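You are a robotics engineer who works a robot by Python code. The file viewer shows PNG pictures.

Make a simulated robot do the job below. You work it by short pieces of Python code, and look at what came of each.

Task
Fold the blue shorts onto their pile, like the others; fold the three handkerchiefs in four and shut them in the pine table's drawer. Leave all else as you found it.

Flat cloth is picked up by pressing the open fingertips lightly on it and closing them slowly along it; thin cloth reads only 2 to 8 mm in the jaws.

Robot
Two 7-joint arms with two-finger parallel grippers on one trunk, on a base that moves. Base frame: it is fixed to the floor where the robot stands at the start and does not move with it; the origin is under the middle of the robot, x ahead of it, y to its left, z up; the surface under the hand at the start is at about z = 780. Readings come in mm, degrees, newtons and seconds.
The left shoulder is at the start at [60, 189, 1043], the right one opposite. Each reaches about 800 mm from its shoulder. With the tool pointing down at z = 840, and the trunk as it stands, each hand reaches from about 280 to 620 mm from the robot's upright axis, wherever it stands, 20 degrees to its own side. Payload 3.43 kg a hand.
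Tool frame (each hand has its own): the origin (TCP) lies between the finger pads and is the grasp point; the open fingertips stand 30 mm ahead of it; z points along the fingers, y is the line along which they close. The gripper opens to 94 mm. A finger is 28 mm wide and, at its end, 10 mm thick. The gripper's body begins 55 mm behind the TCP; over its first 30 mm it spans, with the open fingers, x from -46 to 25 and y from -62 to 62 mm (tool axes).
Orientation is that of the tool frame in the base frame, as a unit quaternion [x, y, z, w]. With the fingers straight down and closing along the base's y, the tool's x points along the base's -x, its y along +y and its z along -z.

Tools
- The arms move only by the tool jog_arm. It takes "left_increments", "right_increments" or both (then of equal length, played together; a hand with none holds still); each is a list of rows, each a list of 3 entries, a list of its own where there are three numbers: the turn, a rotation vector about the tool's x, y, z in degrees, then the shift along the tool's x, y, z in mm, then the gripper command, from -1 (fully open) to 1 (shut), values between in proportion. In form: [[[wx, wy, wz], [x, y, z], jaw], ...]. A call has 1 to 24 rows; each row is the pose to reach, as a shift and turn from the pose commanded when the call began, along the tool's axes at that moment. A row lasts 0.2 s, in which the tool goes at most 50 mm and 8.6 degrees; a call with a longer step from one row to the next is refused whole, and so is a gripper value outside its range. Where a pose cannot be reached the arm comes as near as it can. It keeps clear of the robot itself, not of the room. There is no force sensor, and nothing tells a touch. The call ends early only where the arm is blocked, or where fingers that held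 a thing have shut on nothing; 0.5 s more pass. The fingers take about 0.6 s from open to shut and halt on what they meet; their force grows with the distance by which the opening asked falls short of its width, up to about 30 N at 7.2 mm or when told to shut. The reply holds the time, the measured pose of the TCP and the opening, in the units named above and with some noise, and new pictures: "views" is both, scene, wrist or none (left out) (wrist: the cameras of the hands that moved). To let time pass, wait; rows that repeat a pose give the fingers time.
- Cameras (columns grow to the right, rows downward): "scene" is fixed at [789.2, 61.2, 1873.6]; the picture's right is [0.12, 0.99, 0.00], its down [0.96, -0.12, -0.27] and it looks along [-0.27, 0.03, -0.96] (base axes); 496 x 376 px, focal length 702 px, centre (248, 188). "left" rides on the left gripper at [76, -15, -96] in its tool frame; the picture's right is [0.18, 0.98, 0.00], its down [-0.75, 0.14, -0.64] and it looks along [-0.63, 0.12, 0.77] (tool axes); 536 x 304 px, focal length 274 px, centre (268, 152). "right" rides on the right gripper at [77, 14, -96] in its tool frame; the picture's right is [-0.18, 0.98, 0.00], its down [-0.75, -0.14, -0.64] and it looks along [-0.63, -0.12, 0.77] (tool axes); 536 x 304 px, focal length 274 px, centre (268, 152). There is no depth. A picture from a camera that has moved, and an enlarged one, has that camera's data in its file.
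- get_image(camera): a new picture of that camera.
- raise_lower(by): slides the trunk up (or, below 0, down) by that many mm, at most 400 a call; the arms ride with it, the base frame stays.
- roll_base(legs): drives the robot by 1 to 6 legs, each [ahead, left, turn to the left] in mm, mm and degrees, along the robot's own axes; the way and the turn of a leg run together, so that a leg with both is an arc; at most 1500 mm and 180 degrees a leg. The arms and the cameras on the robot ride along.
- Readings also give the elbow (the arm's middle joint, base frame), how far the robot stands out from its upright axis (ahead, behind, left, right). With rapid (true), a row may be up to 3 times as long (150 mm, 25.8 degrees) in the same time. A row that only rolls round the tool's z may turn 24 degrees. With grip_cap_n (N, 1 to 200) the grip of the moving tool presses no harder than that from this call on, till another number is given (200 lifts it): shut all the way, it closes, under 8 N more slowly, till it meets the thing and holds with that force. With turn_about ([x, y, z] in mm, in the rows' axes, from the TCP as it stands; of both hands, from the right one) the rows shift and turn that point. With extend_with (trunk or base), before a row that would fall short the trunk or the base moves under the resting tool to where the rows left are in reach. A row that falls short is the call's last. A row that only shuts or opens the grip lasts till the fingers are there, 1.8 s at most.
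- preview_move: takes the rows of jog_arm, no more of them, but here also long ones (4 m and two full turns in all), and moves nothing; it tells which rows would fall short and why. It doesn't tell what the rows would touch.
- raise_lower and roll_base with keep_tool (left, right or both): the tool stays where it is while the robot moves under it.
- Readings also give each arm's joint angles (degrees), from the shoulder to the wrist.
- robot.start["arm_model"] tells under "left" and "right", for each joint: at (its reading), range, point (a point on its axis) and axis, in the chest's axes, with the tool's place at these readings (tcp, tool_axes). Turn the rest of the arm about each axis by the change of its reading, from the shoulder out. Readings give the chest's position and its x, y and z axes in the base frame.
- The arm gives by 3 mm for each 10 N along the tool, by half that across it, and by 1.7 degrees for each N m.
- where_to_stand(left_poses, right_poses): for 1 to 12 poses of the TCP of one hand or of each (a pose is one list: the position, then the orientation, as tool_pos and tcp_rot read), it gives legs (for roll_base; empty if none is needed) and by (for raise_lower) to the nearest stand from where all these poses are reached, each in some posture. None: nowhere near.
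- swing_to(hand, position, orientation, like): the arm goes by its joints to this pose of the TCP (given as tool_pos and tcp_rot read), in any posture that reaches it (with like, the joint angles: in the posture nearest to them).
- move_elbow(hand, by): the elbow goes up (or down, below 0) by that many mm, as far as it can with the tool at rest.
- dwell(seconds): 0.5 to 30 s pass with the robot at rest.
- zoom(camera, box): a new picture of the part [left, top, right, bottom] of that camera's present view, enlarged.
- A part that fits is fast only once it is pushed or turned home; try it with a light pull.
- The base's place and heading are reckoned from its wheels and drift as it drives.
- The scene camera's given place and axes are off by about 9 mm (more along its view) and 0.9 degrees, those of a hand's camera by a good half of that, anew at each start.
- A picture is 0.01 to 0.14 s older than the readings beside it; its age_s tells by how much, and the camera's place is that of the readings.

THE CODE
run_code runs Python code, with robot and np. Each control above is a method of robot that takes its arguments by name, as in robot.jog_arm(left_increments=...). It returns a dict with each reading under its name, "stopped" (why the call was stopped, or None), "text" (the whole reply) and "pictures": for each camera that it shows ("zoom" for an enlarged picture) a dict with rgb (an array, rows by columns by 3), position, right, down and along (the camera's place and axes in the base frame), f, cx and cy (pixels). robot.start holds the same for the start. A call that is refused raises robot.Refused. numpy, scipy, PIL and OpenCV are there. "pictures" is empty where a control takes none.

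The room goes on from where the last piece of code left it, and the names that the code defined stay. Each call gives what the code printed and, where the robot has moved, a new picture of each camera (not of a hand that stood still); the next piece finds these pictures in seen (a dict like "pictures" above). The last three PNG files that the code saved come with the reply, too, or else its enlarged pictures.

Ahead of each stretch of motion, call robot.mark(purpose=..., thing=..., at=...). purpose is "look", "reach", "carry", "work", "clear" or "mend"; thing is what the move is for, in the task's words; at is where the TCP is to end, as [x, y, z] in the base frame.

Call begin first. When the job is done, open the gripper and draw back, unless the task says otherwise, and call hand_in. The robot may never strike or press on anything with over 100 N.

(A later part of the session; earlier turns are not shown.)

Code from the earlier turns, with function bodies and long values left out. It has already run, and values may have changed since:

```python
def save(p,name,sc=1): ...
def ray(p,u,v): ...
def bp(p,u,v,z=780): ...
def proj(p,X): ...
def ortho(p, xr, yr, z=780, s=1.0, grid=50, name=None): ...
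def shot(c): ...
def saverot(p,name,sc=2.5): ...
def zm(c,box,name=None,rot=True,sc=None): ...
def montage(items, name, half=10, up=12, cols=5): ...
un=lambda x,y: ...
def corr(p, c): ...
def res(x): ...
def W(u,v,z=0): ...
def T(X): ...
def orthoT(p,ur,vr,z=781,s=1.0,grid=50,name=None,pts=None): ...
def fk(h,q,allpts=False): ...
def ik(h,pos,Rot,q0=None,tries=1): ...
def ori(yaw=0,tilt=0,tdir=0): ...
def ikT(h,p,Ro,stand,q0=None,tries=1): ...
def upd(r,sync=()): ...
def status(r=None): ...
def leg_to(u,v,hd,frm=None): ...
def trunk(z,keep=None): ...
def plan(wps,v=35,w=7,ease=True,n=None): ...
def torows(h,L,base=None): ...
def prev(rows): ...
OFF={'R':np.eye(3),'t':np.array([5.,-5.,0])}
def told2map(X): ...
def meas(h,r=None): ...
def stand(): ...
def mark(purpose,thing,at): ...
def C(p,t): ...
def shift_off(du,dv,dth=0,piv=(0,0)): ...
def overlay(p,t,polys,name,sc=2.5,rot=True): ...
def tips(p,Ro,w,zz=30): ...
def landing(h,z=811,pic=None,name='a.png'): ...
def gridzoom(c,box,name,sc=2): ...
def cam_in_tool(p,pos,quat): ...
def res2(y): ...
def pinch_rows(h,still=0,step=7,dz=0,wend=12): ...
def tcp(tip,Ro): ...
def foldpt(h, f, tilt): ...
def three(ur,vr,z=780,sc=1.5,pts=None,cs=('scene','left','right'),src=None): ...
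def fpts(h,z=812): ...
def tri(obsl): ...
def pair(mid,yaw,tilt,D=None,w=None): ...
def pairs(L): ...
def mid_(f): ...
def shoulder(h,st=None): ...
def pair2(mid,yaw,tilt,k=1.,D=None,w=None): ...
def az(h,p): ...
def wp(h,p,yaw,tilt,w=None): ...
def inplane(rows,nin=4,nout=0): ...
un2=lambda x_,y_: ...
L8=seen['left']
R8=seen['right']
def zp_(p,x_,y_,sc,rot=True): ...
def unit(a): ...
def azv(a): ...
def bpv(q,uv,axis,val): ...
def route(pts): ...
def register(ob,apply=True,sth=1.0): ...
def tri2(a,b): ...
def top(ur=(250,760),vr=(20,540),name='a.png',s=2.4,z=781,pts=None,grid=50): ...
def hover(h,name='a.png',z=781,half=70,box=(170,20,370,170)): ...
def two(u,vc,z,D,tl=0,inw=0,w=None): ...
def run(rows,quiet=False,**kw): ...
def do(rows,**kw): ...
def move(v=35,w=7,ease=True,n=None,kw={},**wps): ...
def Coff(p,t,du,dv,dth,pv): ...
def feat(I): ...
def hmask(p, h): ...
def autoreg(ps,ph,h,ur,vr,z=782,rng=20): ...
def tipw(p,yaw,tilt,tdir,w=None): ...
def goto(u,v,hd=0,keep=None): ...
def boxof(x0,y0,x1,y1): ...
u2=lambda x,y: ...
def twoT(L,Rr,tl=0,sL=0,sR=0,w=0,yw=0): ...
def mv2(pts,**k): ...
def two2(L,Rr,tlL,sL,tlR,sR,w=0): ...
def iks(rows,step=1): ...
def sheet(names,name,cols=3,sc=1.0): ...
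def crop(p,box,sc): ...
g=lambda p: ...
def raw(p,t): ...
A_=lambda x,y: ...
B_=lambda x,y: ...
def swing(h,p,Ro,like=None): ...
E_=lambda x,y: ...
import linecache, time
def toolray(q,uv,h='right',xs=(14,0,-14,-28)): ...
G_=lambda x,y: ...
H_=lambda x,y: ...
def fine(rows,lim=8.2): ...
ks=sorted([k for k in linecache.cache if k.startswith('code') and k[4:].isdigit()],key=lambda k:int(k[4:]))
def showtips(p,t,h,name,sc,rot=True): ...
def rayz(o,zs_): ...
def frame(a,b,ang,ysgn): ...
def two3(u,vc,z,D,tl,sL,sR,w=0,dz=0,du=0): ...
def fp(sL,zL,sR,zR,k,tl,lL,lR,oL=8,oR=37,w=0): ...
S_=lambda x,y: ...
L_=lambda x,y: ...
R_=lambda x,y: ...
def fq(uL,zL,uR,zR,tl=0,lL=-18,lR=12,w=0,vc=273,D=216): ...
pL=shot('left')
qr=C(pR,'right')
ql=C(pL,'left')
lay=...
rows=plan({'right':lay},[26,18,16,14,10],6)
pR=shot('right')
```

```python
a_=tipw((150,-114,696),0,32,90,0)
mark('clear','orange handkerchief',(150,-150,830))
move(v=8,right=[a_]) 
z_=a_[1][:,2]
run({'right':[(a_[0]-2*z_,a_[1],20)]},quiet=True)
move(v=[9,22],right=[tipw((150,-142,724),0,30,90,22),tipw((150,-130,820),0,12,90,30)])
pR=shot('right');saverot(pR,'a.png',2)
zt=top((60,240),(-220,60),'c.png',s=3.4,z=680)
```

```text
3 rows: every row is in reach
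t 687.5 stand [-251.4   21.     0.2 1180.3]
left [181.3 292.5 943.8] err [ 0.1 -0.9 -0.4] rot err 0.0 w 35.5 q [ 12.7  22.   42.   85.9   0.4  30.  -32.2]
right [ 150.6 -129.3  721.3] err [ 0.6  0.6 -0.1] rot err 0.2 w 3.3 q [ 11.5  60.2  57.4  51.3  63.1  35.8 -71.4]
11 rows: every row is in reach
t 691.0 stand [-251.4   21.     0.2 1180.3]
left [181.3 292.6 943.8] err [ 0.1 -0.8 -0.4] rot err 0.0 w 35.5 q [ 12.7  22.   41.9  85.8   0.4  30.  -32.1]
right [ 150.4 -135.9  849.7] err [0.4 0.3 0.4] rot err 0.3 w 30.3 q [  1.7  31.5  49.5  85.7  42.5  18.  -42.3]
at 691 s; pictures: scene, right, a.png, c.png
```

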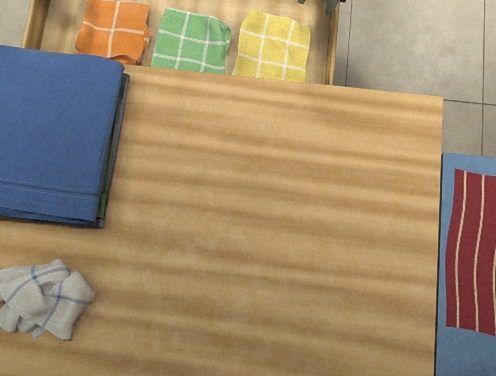

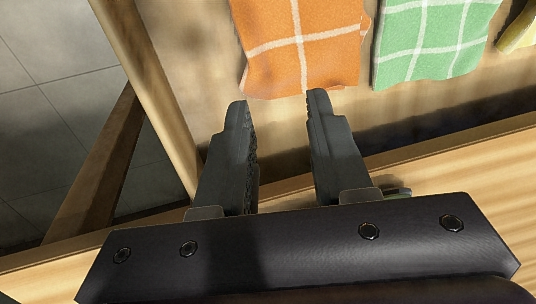

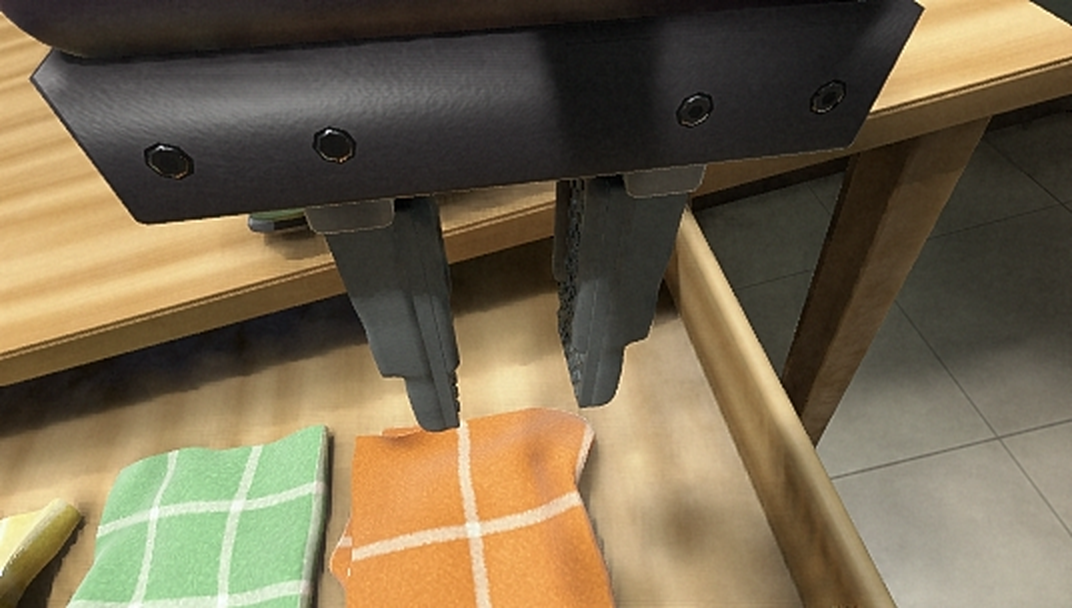

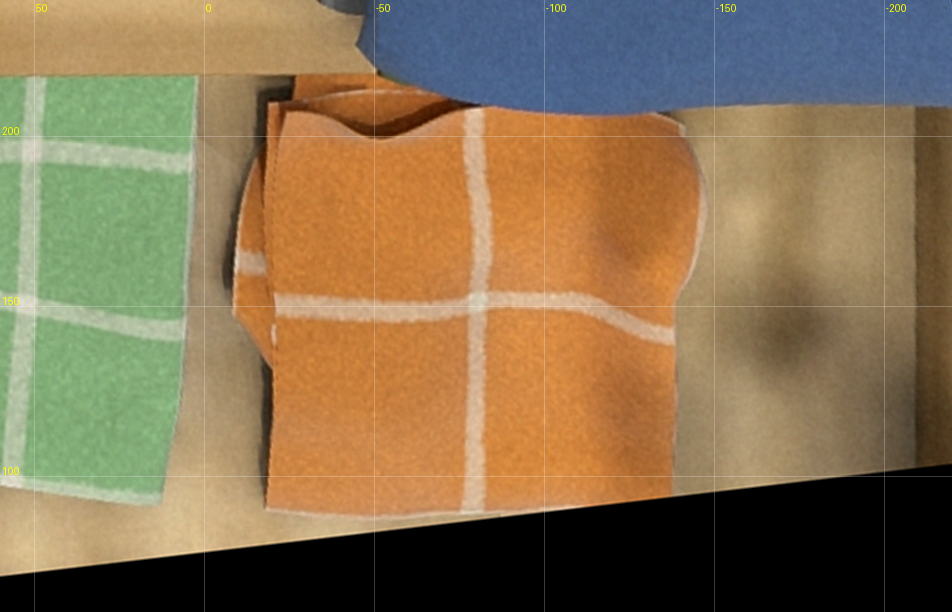

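```python
zr=zm('right',(215,0,395,110),'a.png',sc=2)
ims=[]
for n,t in[('L8','left'),('R8','right'),('zy',None),('z9',None)]:
    p=globals()[n];print(n,p['rgb'].shape,np.round(T(p['position'])))
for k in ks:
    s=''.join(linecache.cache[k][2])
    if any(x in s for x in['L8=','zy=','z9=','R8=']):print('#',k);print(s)
```

```text
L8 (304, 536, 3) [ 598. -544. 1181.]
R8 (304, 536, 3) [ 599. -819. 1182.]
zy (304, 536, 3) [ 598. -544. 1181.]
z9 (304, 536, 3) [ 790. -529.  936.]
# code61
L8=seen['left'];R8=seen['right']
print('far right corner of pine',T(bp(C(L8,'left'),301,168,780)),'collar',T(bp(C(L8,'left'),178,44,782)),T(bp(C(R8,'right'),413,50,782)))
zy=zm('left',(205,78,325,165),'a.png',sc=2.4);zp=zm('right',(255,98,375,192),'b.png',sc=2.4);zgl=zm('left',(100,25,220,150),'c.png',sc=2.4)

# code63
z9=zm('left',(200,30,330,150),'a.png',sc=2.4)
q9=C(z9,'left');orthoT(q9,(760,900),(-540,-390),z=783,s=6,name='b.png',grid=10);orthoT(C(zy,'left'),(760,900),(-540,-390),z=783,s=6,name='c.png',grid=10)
at 691 s; pictures: a.png
```

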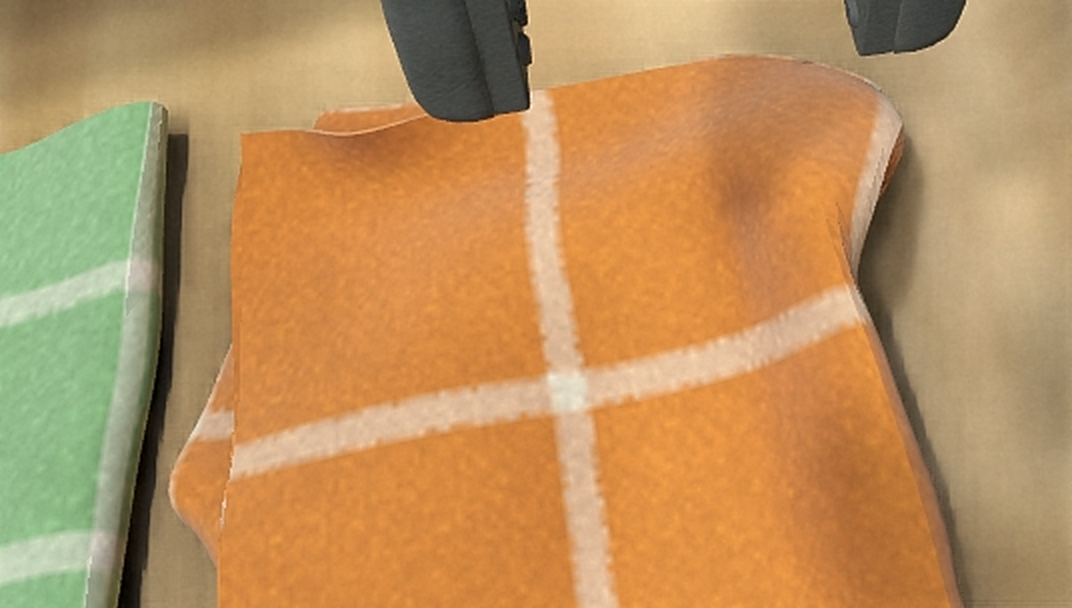

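```python
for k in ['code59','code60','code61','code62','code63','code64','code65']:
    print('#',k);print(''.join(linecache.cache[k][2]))
saverot(L8,'a.png',2.5);saverot(R8,'b.png',2.5)
print(OFF)
```

```text
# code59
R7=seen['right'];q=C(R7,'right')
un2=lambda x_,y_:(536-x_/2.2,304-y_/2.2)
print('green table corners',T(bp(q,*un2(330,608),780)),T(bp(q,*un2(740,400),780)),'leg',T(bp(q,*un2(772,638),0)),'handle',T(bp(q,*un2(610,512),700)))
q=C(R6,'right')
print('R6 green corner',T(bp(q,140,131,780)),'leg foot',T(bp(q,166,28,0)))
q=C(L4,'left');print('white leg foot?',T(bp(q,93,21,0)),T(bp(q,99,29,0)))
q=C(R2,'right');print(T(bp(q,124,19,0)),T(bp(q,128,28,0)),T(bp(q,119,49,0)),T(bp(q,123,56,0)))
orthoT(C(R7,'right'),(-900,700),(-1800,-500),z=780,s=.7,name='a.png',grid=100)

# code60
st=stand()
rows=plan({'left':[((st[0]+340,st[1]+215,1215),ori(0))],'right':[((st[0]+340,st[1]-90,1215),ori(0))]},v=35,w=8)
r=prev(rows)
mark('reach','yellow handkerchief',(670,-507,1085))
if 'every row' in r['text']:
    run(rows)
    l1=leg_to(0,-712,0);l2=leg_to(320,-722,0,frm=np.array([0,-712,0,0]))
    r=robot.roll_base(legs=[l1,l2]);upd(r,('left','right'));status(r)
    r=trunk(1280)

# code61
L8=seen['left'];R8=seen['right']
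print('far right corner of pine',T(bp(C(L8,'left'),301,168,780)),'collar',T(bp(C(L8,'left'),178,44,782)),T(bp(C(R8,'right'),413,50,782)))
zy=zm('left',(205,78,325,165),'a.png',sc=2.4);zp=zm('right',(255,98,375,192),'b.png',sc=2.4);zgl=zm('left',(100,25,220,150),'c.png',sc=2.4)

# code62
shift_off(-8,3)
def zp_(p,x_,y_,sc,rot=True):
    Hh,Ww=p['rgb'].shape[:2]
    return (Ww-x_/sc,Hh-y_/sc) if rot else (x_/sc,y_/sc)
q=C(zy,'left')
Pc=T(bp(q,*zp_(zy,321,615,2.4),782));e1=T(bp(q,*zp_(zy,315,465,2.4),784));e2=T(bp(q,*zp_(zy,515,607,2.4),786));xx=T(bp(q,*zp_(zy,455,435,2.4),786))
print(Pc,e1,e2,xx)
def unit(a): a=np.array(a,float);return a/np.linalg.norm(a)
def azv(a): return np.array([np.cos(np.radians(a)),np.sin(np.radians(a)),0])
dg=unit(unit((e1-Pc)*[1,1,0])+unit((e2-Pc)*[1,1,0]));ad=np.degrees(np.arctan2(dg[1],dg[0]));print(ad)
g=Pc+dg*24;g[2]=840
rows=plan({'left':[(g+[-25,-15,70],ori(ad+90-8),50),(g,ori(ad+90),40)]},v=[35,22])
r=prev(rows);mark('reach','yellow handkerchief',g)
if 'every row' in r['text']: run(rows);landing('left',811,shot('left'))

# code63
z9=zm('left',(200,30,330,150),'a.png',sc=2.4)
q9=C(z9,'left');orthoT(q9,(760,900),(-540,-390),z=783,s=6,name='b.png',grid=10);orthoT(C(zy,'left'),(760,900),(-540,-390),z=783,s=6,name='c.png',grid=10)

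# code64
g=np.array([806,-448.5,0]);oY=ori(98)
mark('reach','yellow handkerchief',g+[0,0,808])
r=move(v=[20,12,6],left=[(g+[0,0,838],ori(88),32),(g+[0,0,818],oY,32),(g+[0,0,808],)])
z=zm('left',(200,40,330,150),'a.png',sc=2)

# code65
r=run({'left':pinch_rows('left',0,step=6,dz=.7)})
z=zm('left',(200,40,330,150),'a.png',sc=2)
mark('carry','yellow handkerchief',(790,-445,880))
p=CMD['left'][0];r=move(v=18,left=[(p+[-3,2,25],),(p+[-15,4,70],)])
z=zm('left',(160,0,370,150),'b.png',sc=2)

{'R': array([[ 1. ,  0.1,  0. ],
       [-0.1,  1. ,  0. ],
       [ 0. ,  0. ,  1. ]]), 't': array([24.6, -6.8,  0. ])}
at 691 s; pictures: a.png, b.png
```

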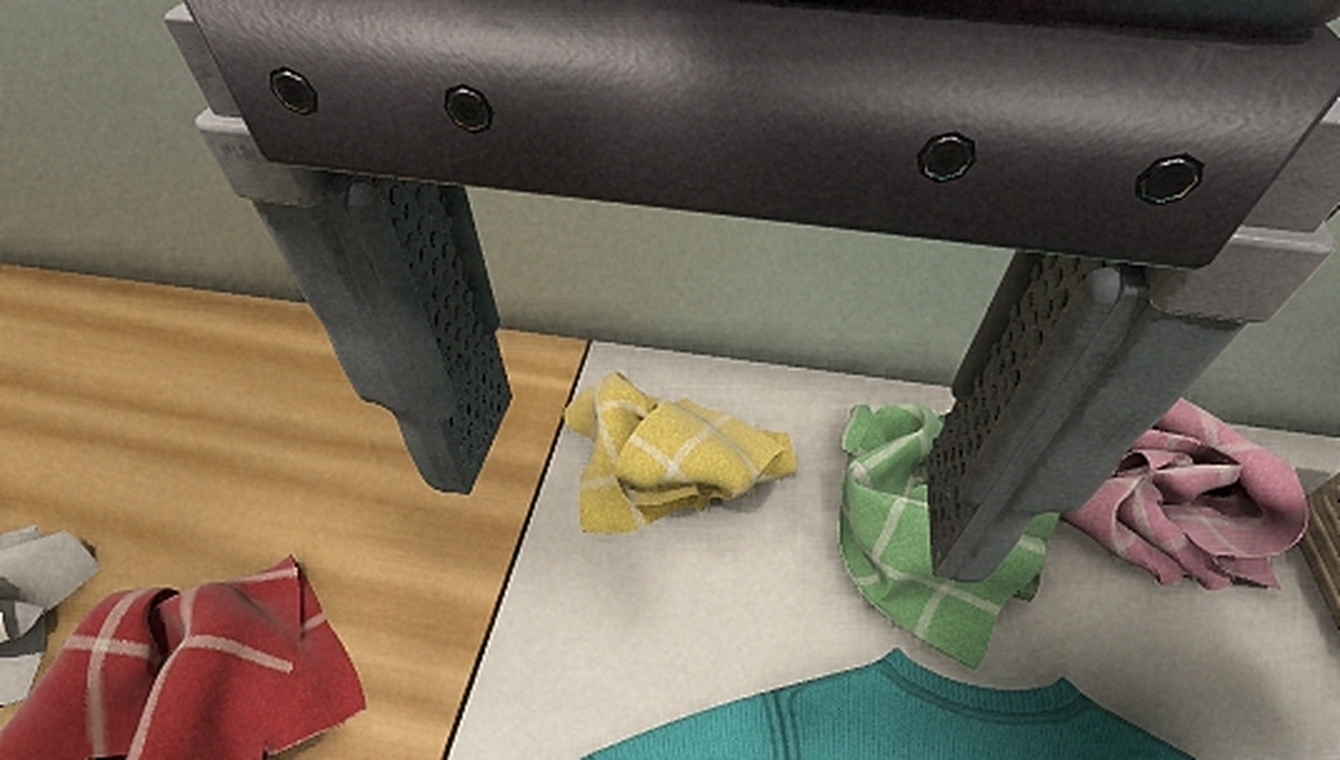

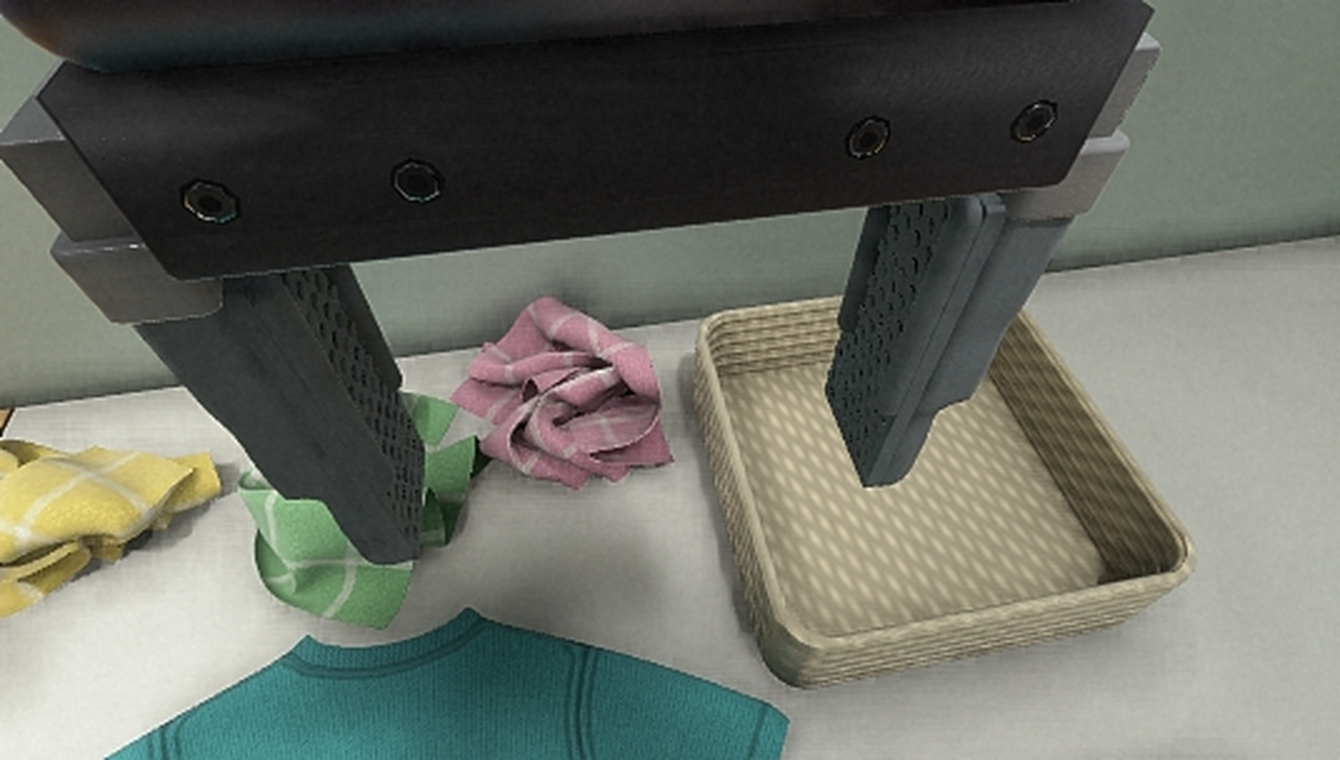

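```python
zl=zm('left',(130,0,290,80),'a.png',sc=2)
zl2=zm('left',(20,0,180,95),'b.png',sc=2)
zt=top((60,230),(-20,320),'c.png',s=3.4,z=692)
```

```text
at 691 s; pictures: a.png, b.png, c.png
```

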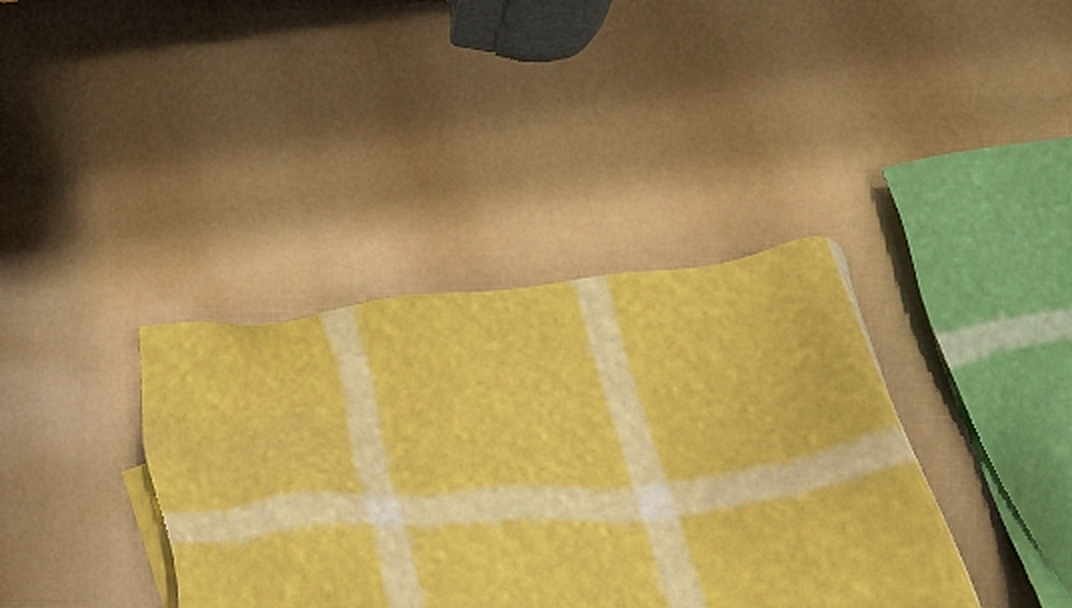

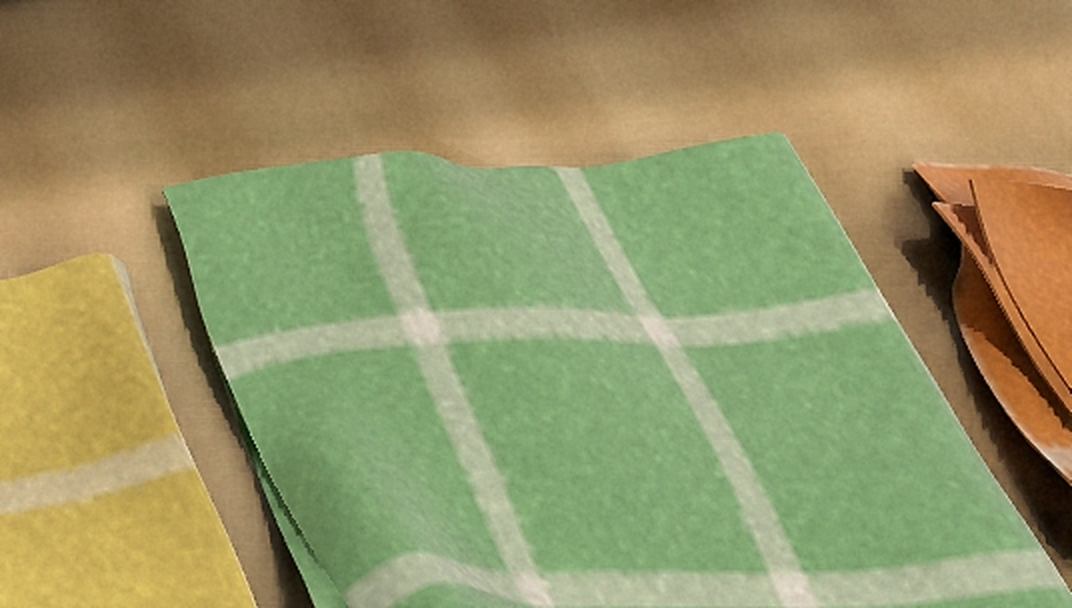

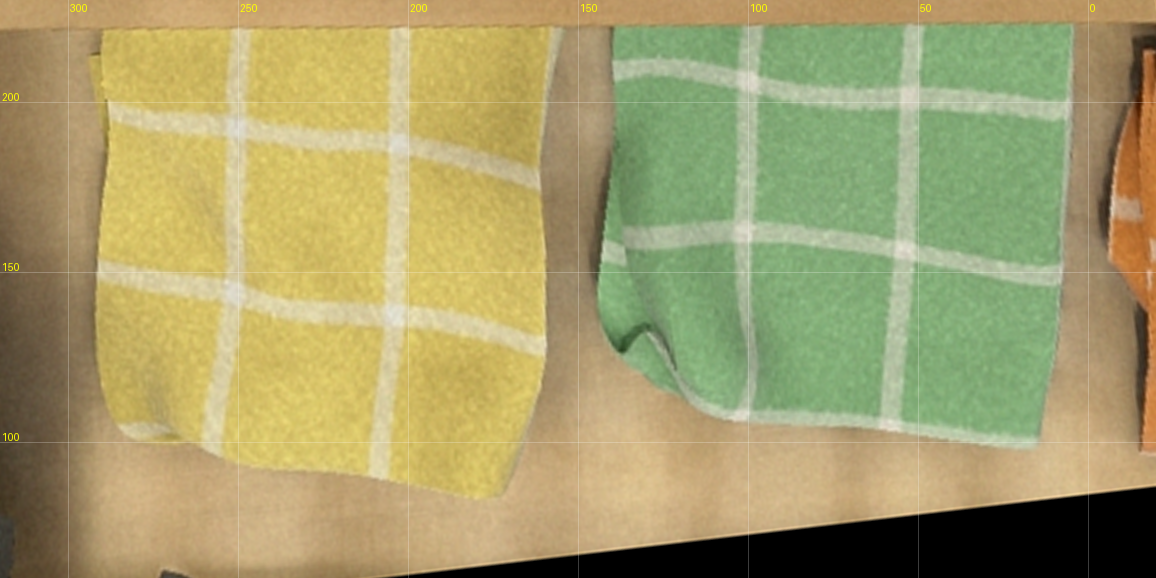

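```python
pR=shot('right');qr=C(pR,'right');q1=C(zl,'left');q2=C(zl2,'left');qs=C(zt,'scene')
zr=zm('right',(360,0,536,110),'a.png',sc=2);qr=C(zr,'right')
def SC(u_,v_,z=692): return (qs,proj(qs,W(u_,v_,z))[0])
print('yellow cross',tri([(q1,zp_(zl,385,510,2)),SC(192.5,250)]))
print('yellow cross2',tri([(q1,zp_(zl,655,497,2)),SC(187.5,203)]))
print('green cross',tri([(q2,zp_(zl2,421,326,2)),SC(206,99.5)]))
print('green cross2',tri([(q2,zp_(zl2,656,330,2)),SC(201.5,52)]))
for z in(683,690,697):print(z,'S',T(bp(q1,*zp_(zl,140,326,2),z)),'P',T(bp(q1,*zp_(zl,122,470,2),z)),'A',T(bp(q2,*zp_(zl2,163,188,2),z)))
```

```text
yellow cross (array([188.3, 251.8, 682. ]), [array([-4.9, -0.4]), array([2.2, 0.9])])
yellow cross2 (array([183.5, 203.8, 682.5]), [array([-3.3, -0.6]), array([1.4, 0.8])])
green cross (array([202. ,  98.8, 682.5]), [array([-1.4, -0.4]), array([0.5, 0.5])])
green cross2 (array([195.6,  50.1, 679.2]), [array([-0.4, -0.1]), array([0.1, 0.1])])
683 S [226.6 292.6 683. ] P [201.6 299.4 683. ] A [236.8 139.5 683. ]
690 S [224.1 292.9 690. ] P [199.7 299.6 690. ] A [234.2 142.9 690. ]
697 S [221.7 293.3 697. ] P [197.7 299.8 697. ] A [231.5 146.3 697. ]
at 691 s; pictures: a.png
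```

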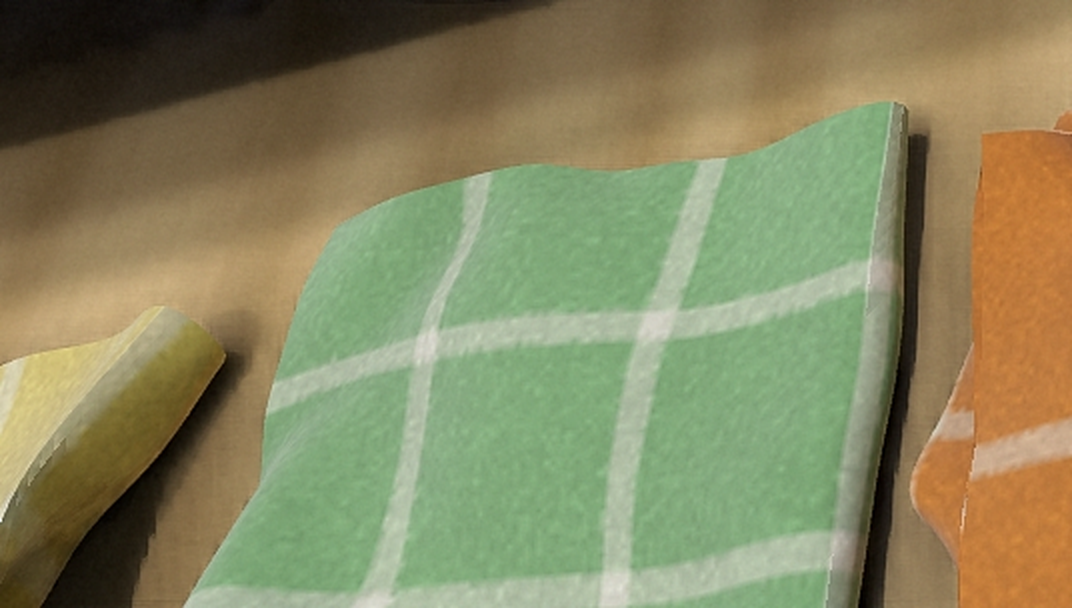

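```python
mark('mend','yellow and green cloths, to be put back',(225,195,715))
wl=[tipw((190,285,850),-8,12,0,36),tipw((212,274,760),0,20,0,36),tipw((223,272,700),0,20,0,36)]
wr=[tipw((175,20,830),0,14,30,36),tipw((218,112,760),0,22,0,36),tipw((234,118,700),0,22,0,36)]
rows=plan({'left':wl,'right':wr},[32,24,16],6);iks(rows,5);do(rows)
zl=zm('left',(170,20,370,160),'a.png',sc=2);zr=zm('right',(170,20,370,160),'b.png',sc=2)
```

```text
left [ 13.  22.  43.  86.   1.  27. -32.] 0.0
left [ 13.  21.  62.  79.  23.   7. -42.] 0.0
left [ 11.  26.  94.  36.  43.   6. -54.] 0.0
left [ 10.  46.  90.  22.  45.   5. -55.] 0.0
right [ -1.  30.  51.  86.  45.  16. -42.] 0.0
right [-28.  38.  38.  90.  58.  -1. -29.] 0.0
right [-41.  74.   4.  86.  89. -14. -50.] 0.0
right [-40.  88.  -2.  75.  99. -14. -61.] 0.0
16 rows: every row is in reach
t 695.2 stand [-251.4   21.     0.2 1180.3]
left [213.4 271.8 727.6] err [ 0.7 -0.2 -0.6] rot err 0.2 w 35.5 q [ 10.4  45.5  88.8  22.3  45.9   5.  -56.1]
right [223.6 118.6 727.9] err [0.8 0.6 0.1] rot err 0.1 w 36.3 q [-40.2  91.2  -8.3  77.5  99.9 -14.4 -61.8]
at 695 s; pictures: scene, right, left, a.png, b.png
```

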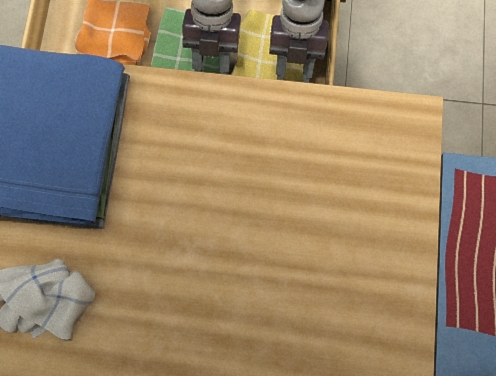

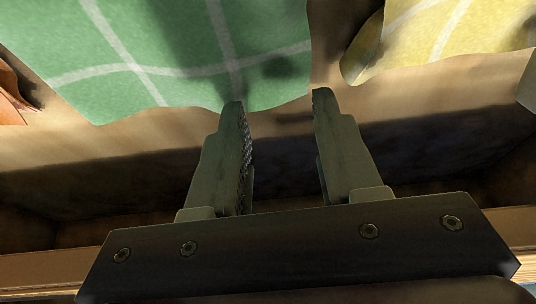

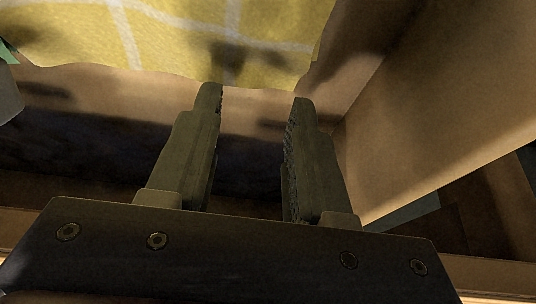

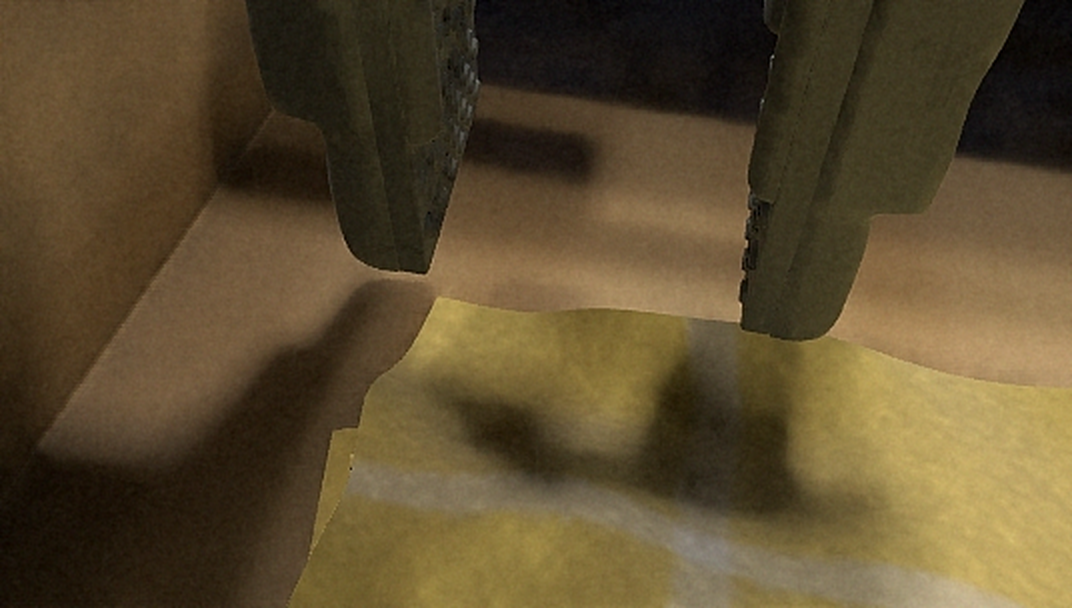

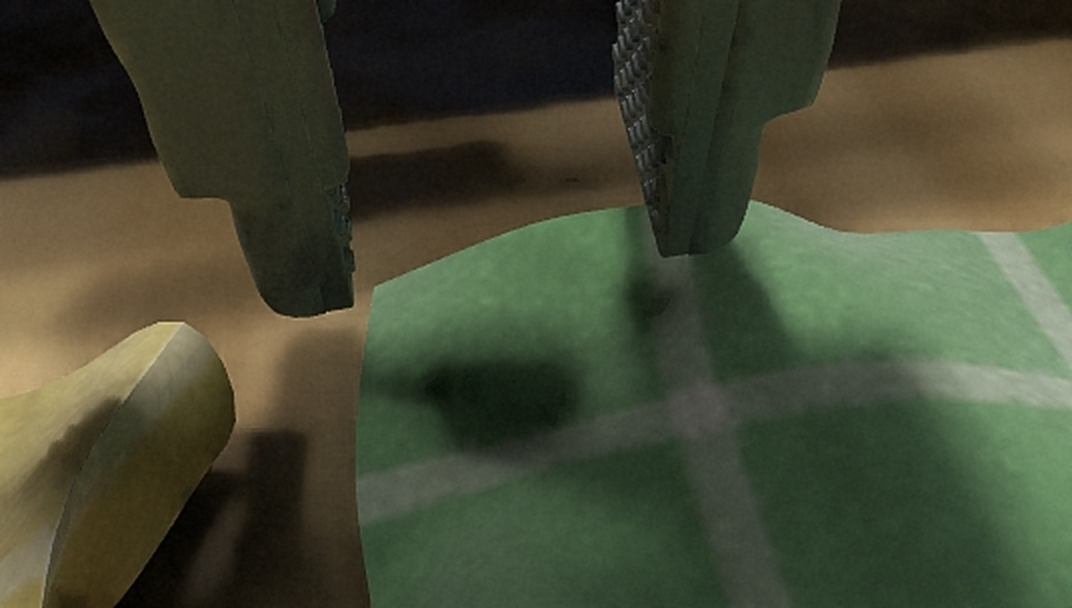

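```python
q1b=C(zl,'left');q2b=C(zr,'right')
for z in(674,678,682):print(z,'S',T(bp(q1b,*zp_(zl,438,297,2),z)),'P',T(bp(q1b,*zp_(zl,332,430,2),z)),'hem',T(bp(q1b,*zp_(zl,712,318,2),z)),'| A',T(bp(q2b,*zp_(zr,374,286,2),z)),'hem',T(bp(q2b,*zp_(zr,620,208,2),z)))
print(tri([(q1,zp_(zl,140,326,2)),(q1b,zp_(zl,438,297,2))]),tri([(q1,zp_(zl,122,470,2)),(q1b,zp_(zl,332,430,2))]))
print(tri([(qr,zp_(zr,430,343,2)),(q2b,zp_(zr,705,408,2))]))
for h in('left','right'):
    p,Ro=meas(h);print(h,[np.round(t[1]) for t in tips(p,Ro,36)])
```

```text
674 S [231.1 293.7 674. ] P [204.6 300.3 674. ] hem [236.3 255.1 674. ] | A [250.6 136.5 674. ] hem [260.2  97.2 674. ]
678 S [226.7 292.6 678. ] P [201.2 299.1 678. ] hem [231.8 255.5 678. ] | A [245.9 136.1 678. ] hem [255.1  98.2 678. ]
682 S [222.3 291.6 682. ] P [197.7 297.8 682. ] hem [227.2 255.8 682. ] | A [241.2 135.8 682. ] hem [250.1  99.1 682. ]
(array([228.6, 292.6, 676.5]), [array([ 1. , -0.7]), array([-1.6,  0.4])]) (array([203.4, 299.5, 675.8]), [array([ 0.9, -0.8]), array([-1.6,  0.6])])
(array([206. ,  99. , 687.3]), [array([-0.6, -1. ]), array([0.9, 2. ])])
left [array([211., 290., 695.]), array([211., 254., 695.])]
right [array([222., 137., 695.]), array([222., 101., 695.])]
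at 695 s; pictures: none, as the robot has not moved
```

```python
move(v=6,left=[tipw((227,269,679),0,20,0,36)],right=[tipw((241,114,680.3),0,25,0,36)])
zl=zm('left',(170,20,370,160),'a.png',sc=2);zr=zm('right',(170,20,370,160),'b.png',sc=2)
```

```text
6 rows: every row is in reach
t 696.8 stand [-251.4   21.     0.2 1180.4]
left [217.2 269.5 708.6] err [0.5 0.5 1.4] rot err 0.2 w 35.5 q [  9.9  52.5  85.1  19.3  46.    4.7 -55.6]
right [228.3 114.1 709.1] err [-0.1  0.1  1.6] rot err 0.1 w 36.3 q [-40.1  93.9  -6.   73.3  87.5 -16.  -49.6]
at 697 s; pictures: scene, right, left, a.png, b.png
```

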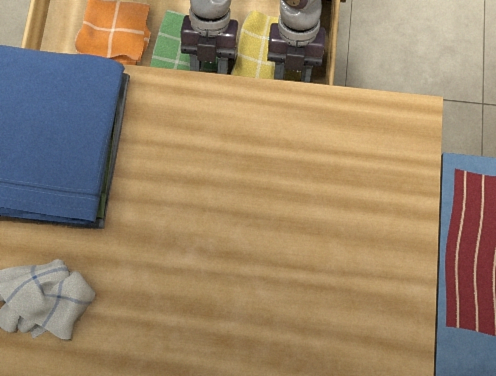

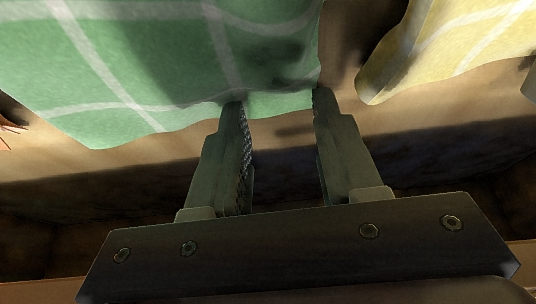

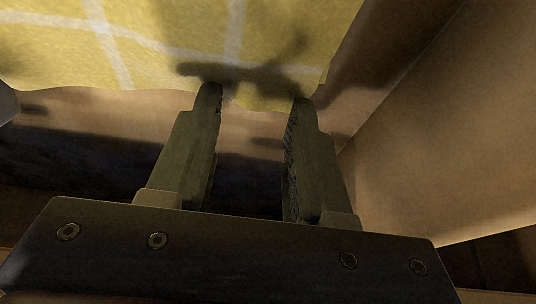

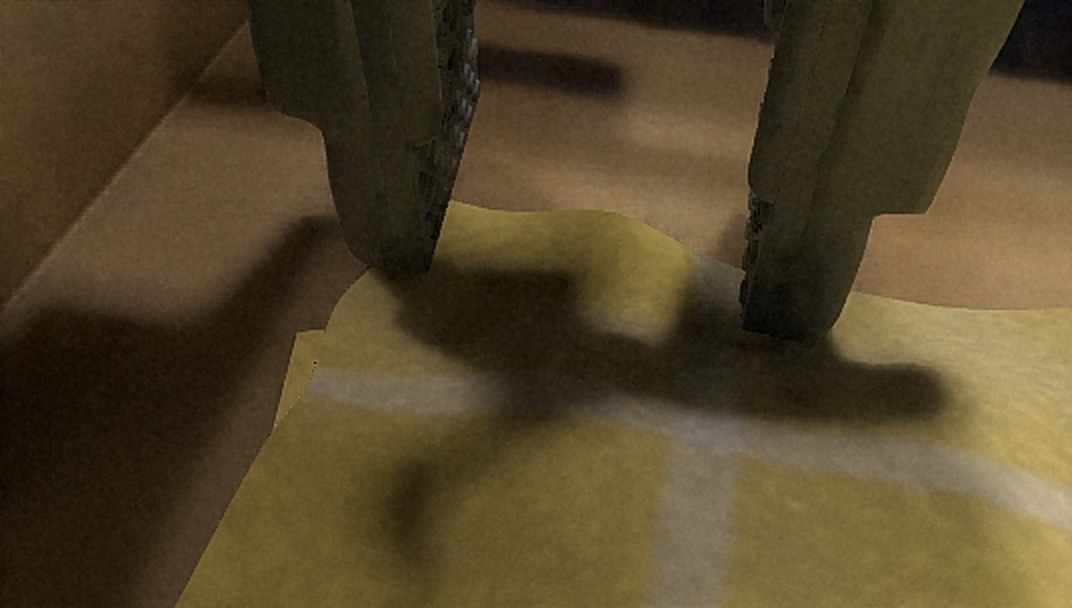

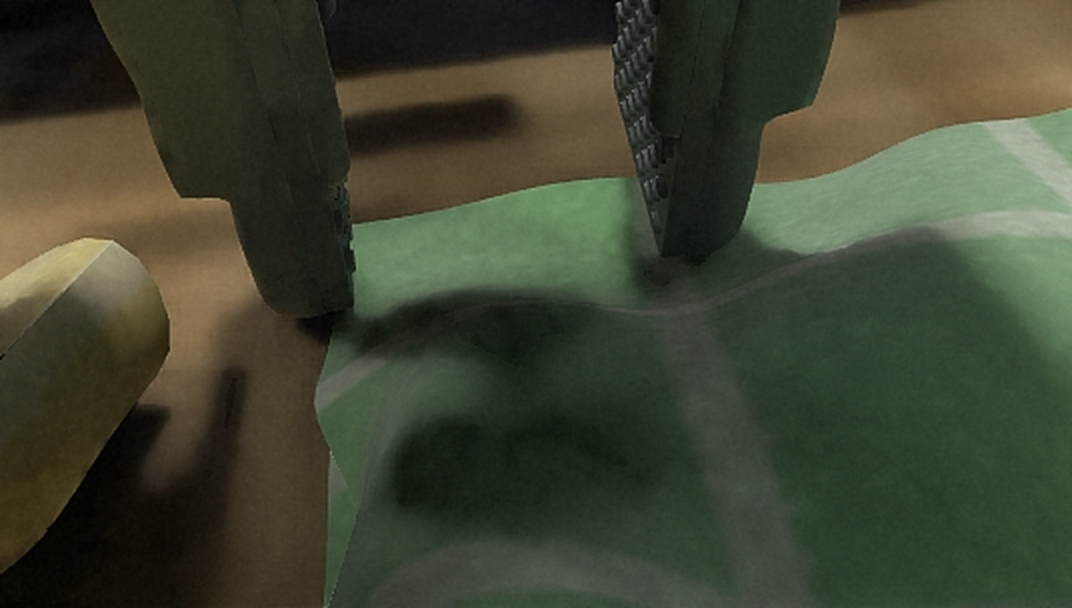

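```python
run({'left':pinch_rows('left',step=6),'right':pinch_rows('right',step=6)})
zl=zm('left',(170,20,370,160),'a.png',sc=2);zr=zm('right',(170,20,370,160),'b.png',sc=2)
```

```text
t 704.1 stand [-251.4   21.     0.2 1180.2]
left [217.7 269.  708.7] err [ 1.  -0.   1.5] rot err 0.2 w 3.7 q [  9.8  52.5  85.1  19.2  46.    4.8 -55.5]
right [228.6 114.3 709.1] err [0.3 0.3 1.6] rot err 0.5 w 2.2 q [-40.3  93.8  -5.7  73.2  86.3 -16.3 -48.2]
at 704 s; pictures: scene, right, left, a.png, b.png
```

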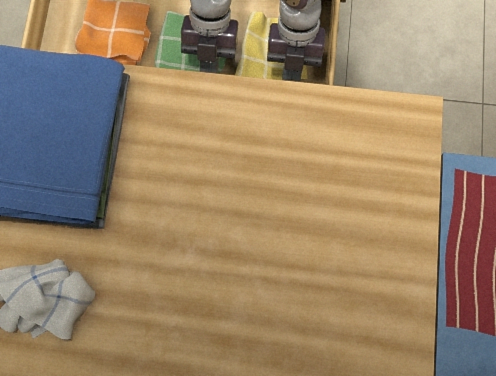

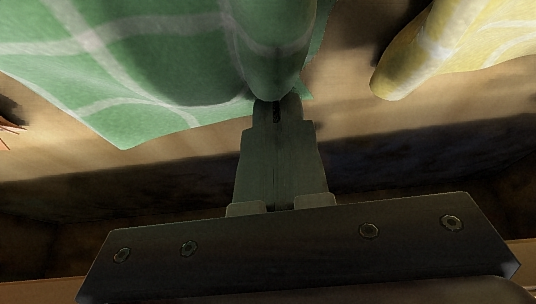

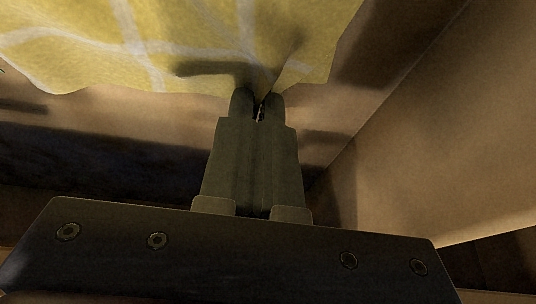

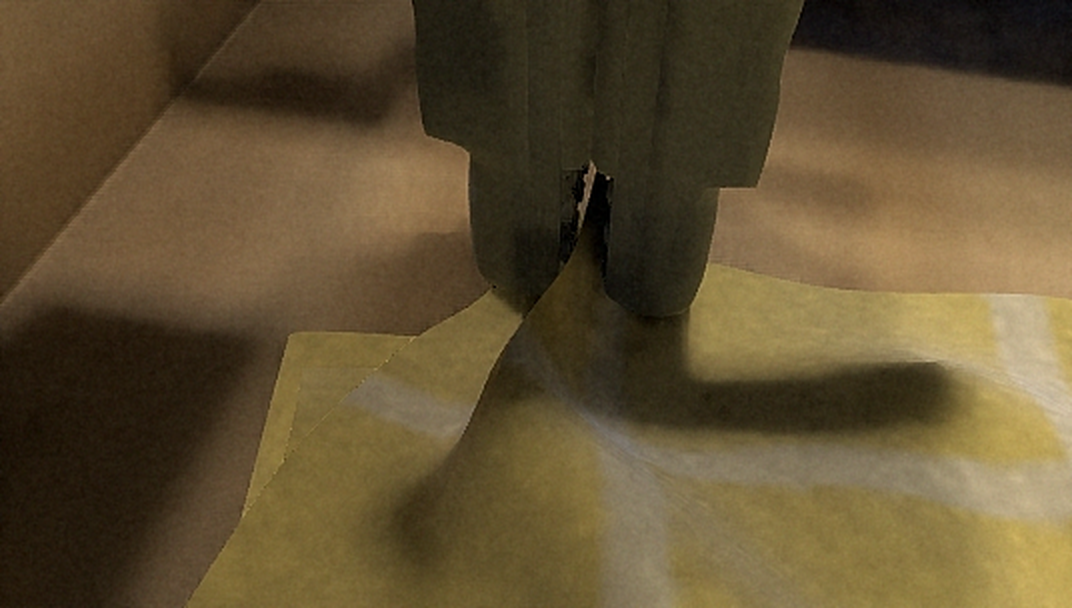

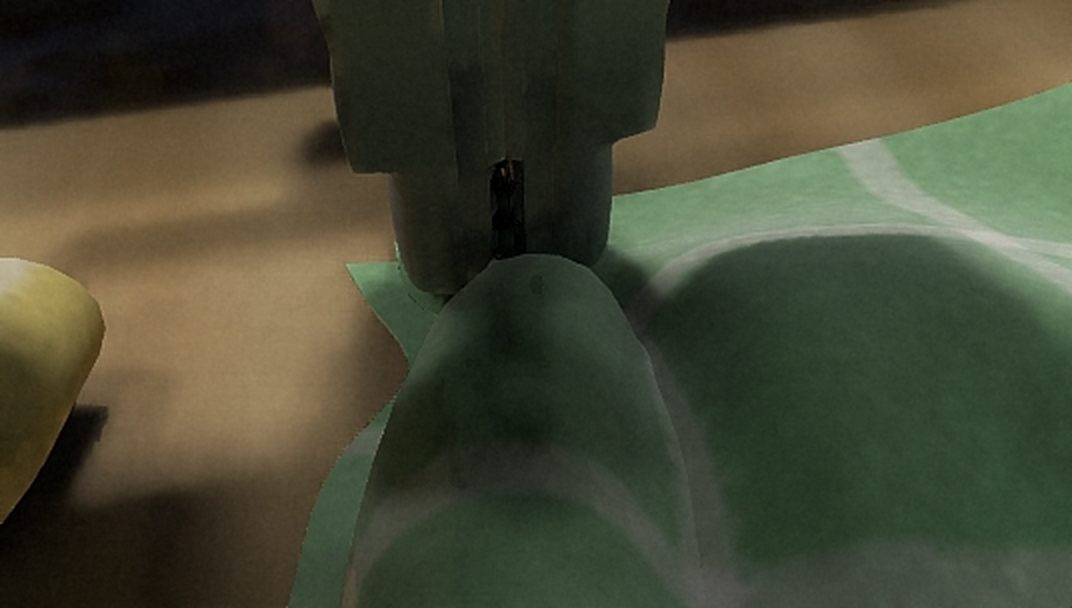

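```python
move(v=10,left=[tipw((212,269,712),0,20,0,0)],right=[tipw((226,114,712),0,24,0,0)])
zl=zm('left',(140,0,400,160),'a.png',sc=2);zr=zm('right',(140,0,400,160),'b.png',sc=2)
```

```text
6 rows: every row is in reach
t 705.8 stand [-251.4   21.     0.2 1180.2]
left [202.3 269.2 739.7] err [ 0.5  0.2 -0.5] rot err 0.0 w 1.9 q [ 10.3  39.6  94.1  23.   45.8   5.  -55.7]
right [213.4 114.1 739.4] err [-0.4  0.1 -0. ] rot err 0.5 w 2.2 q [-41.3  85.7  -2.9  81.1  81.7 -16.3 -42.1]
at 706 s; pictures: scene, right, left, a.png, b.png
```

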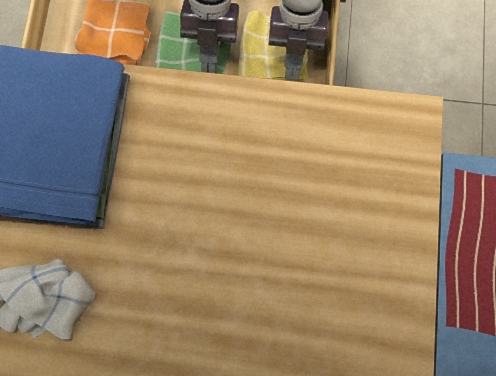

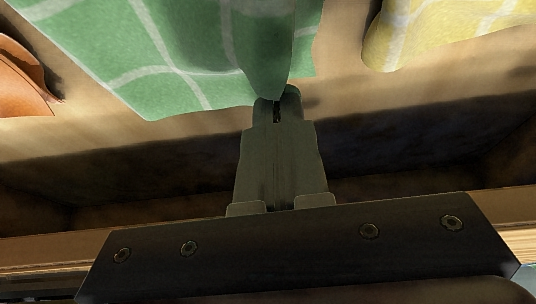

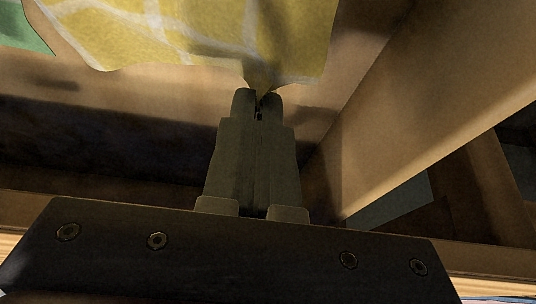

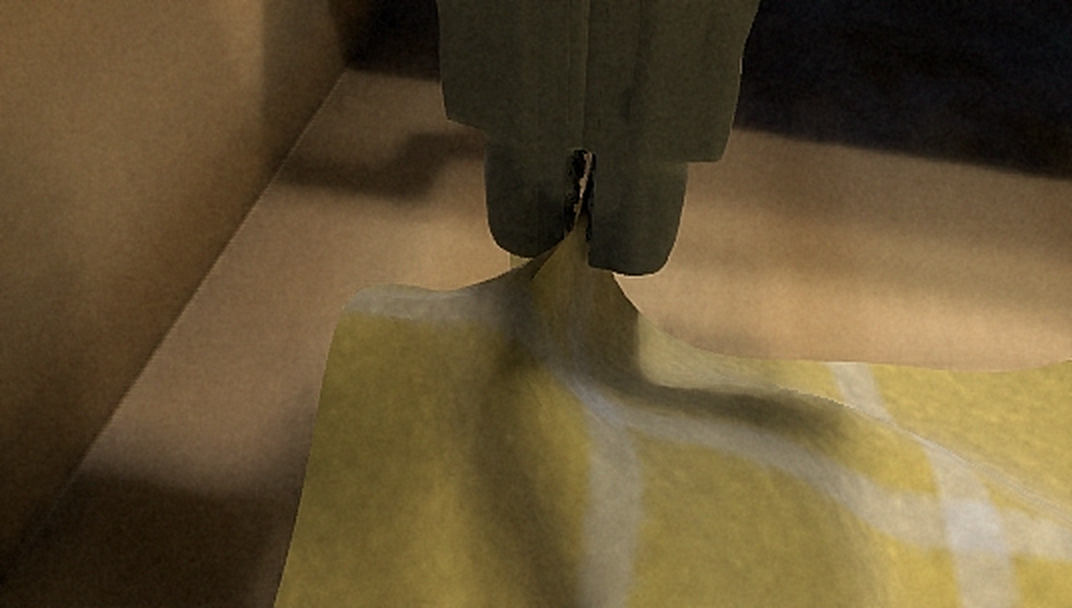

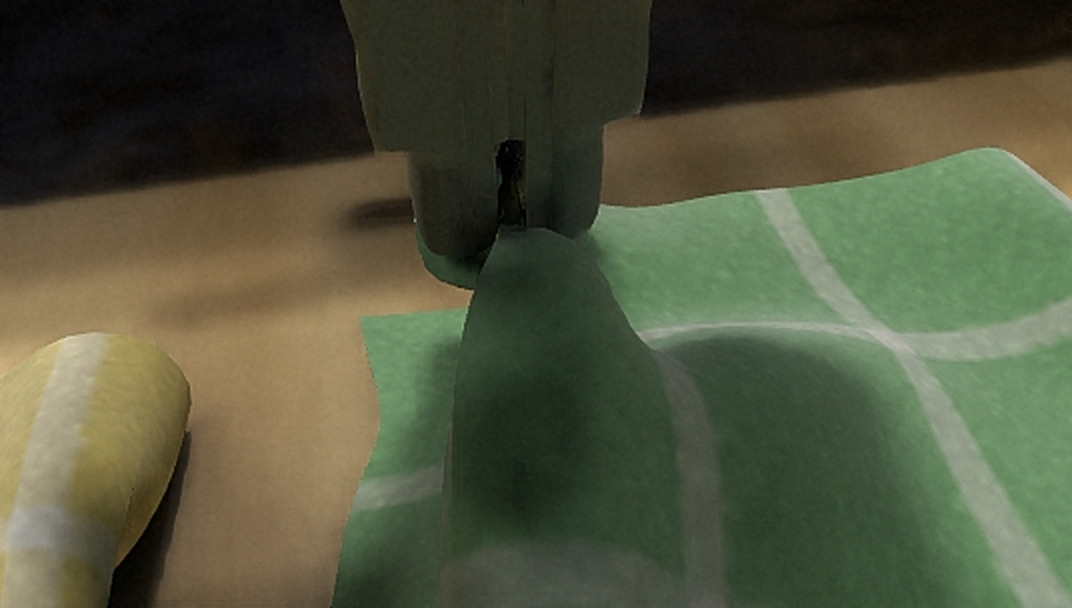

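```python
mark('carry','yellow and green cloths, to be put back',(150,160,1080))
wl=[tipw((185,266,790),0,14,-8,0),tipw((165,262,900),0,8,-15,0),tipw((150,258,1060),0,8,-15,0)]
wr=[tipw((195,105,790),0,18,22,0),tipw((168,80,900),0,10,30,0),tipw((150,55,1060),0,10,30,0)]
rows=plan({'left':wl,'right':wr},[14,22,26],5);iks(rows,3);r=prev(rows)
```

```text
left [ 10.  38.  95.  25.  46.   5. -55.] 0.0
left [ 11.  28.  90.  41.  42.   6. -52.] 0.0
left [ 11.  21.  81.  59.  37.   8. -47.] 0.0
left [ 11.  17.  65.  80.  24.  10. -34.] 0.0
left [ 10.   9.  56.  90.  11.  18. -21.] 0.0
left [ 10.  -1.  50.  96.   7.  28. -17.] 0.0
left [ 10.  -8.  44.  98.   6.  39. -15.] 0.0
left [ 10.  -9.  43.  98.   5.  40. -14.] 0.0
right [-41.  84.  -2.  82.  79. -15. -40.] 0.0
right [-39.  74.   4.  88.  68. -11. -29.] 0.0
right [-38.  61.  12.  92.  59.  -6. -22.] 0.0
right [ -36.   63.  -12.  112.  142.   -4. -106.] 0.1
right [ -36.   52.  -12.  118.  164.  -12. -128.] 8.4
right [ -37.   40.  -12.  123.  164.  -19. -128.] 15.2
right [ -37.   29.  -12.  123.  164.  -29. -129.] 23.8
right [ -37.   28.  -12.  123.  164.  -30. -129.] 25.0
20 rows: right hand would fall short: row 12, 13, 14, 15, 16, 17, 18, 19, 20 (row 12: joint 5 at its end (1 is at the shoulder); short by 19.0 mm and 1.0 degrees; another posture of the arm reaches the last pose; with extend_with the robot looks for a place from which the rows are in reach)
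at 706 s; pictures: scene
```

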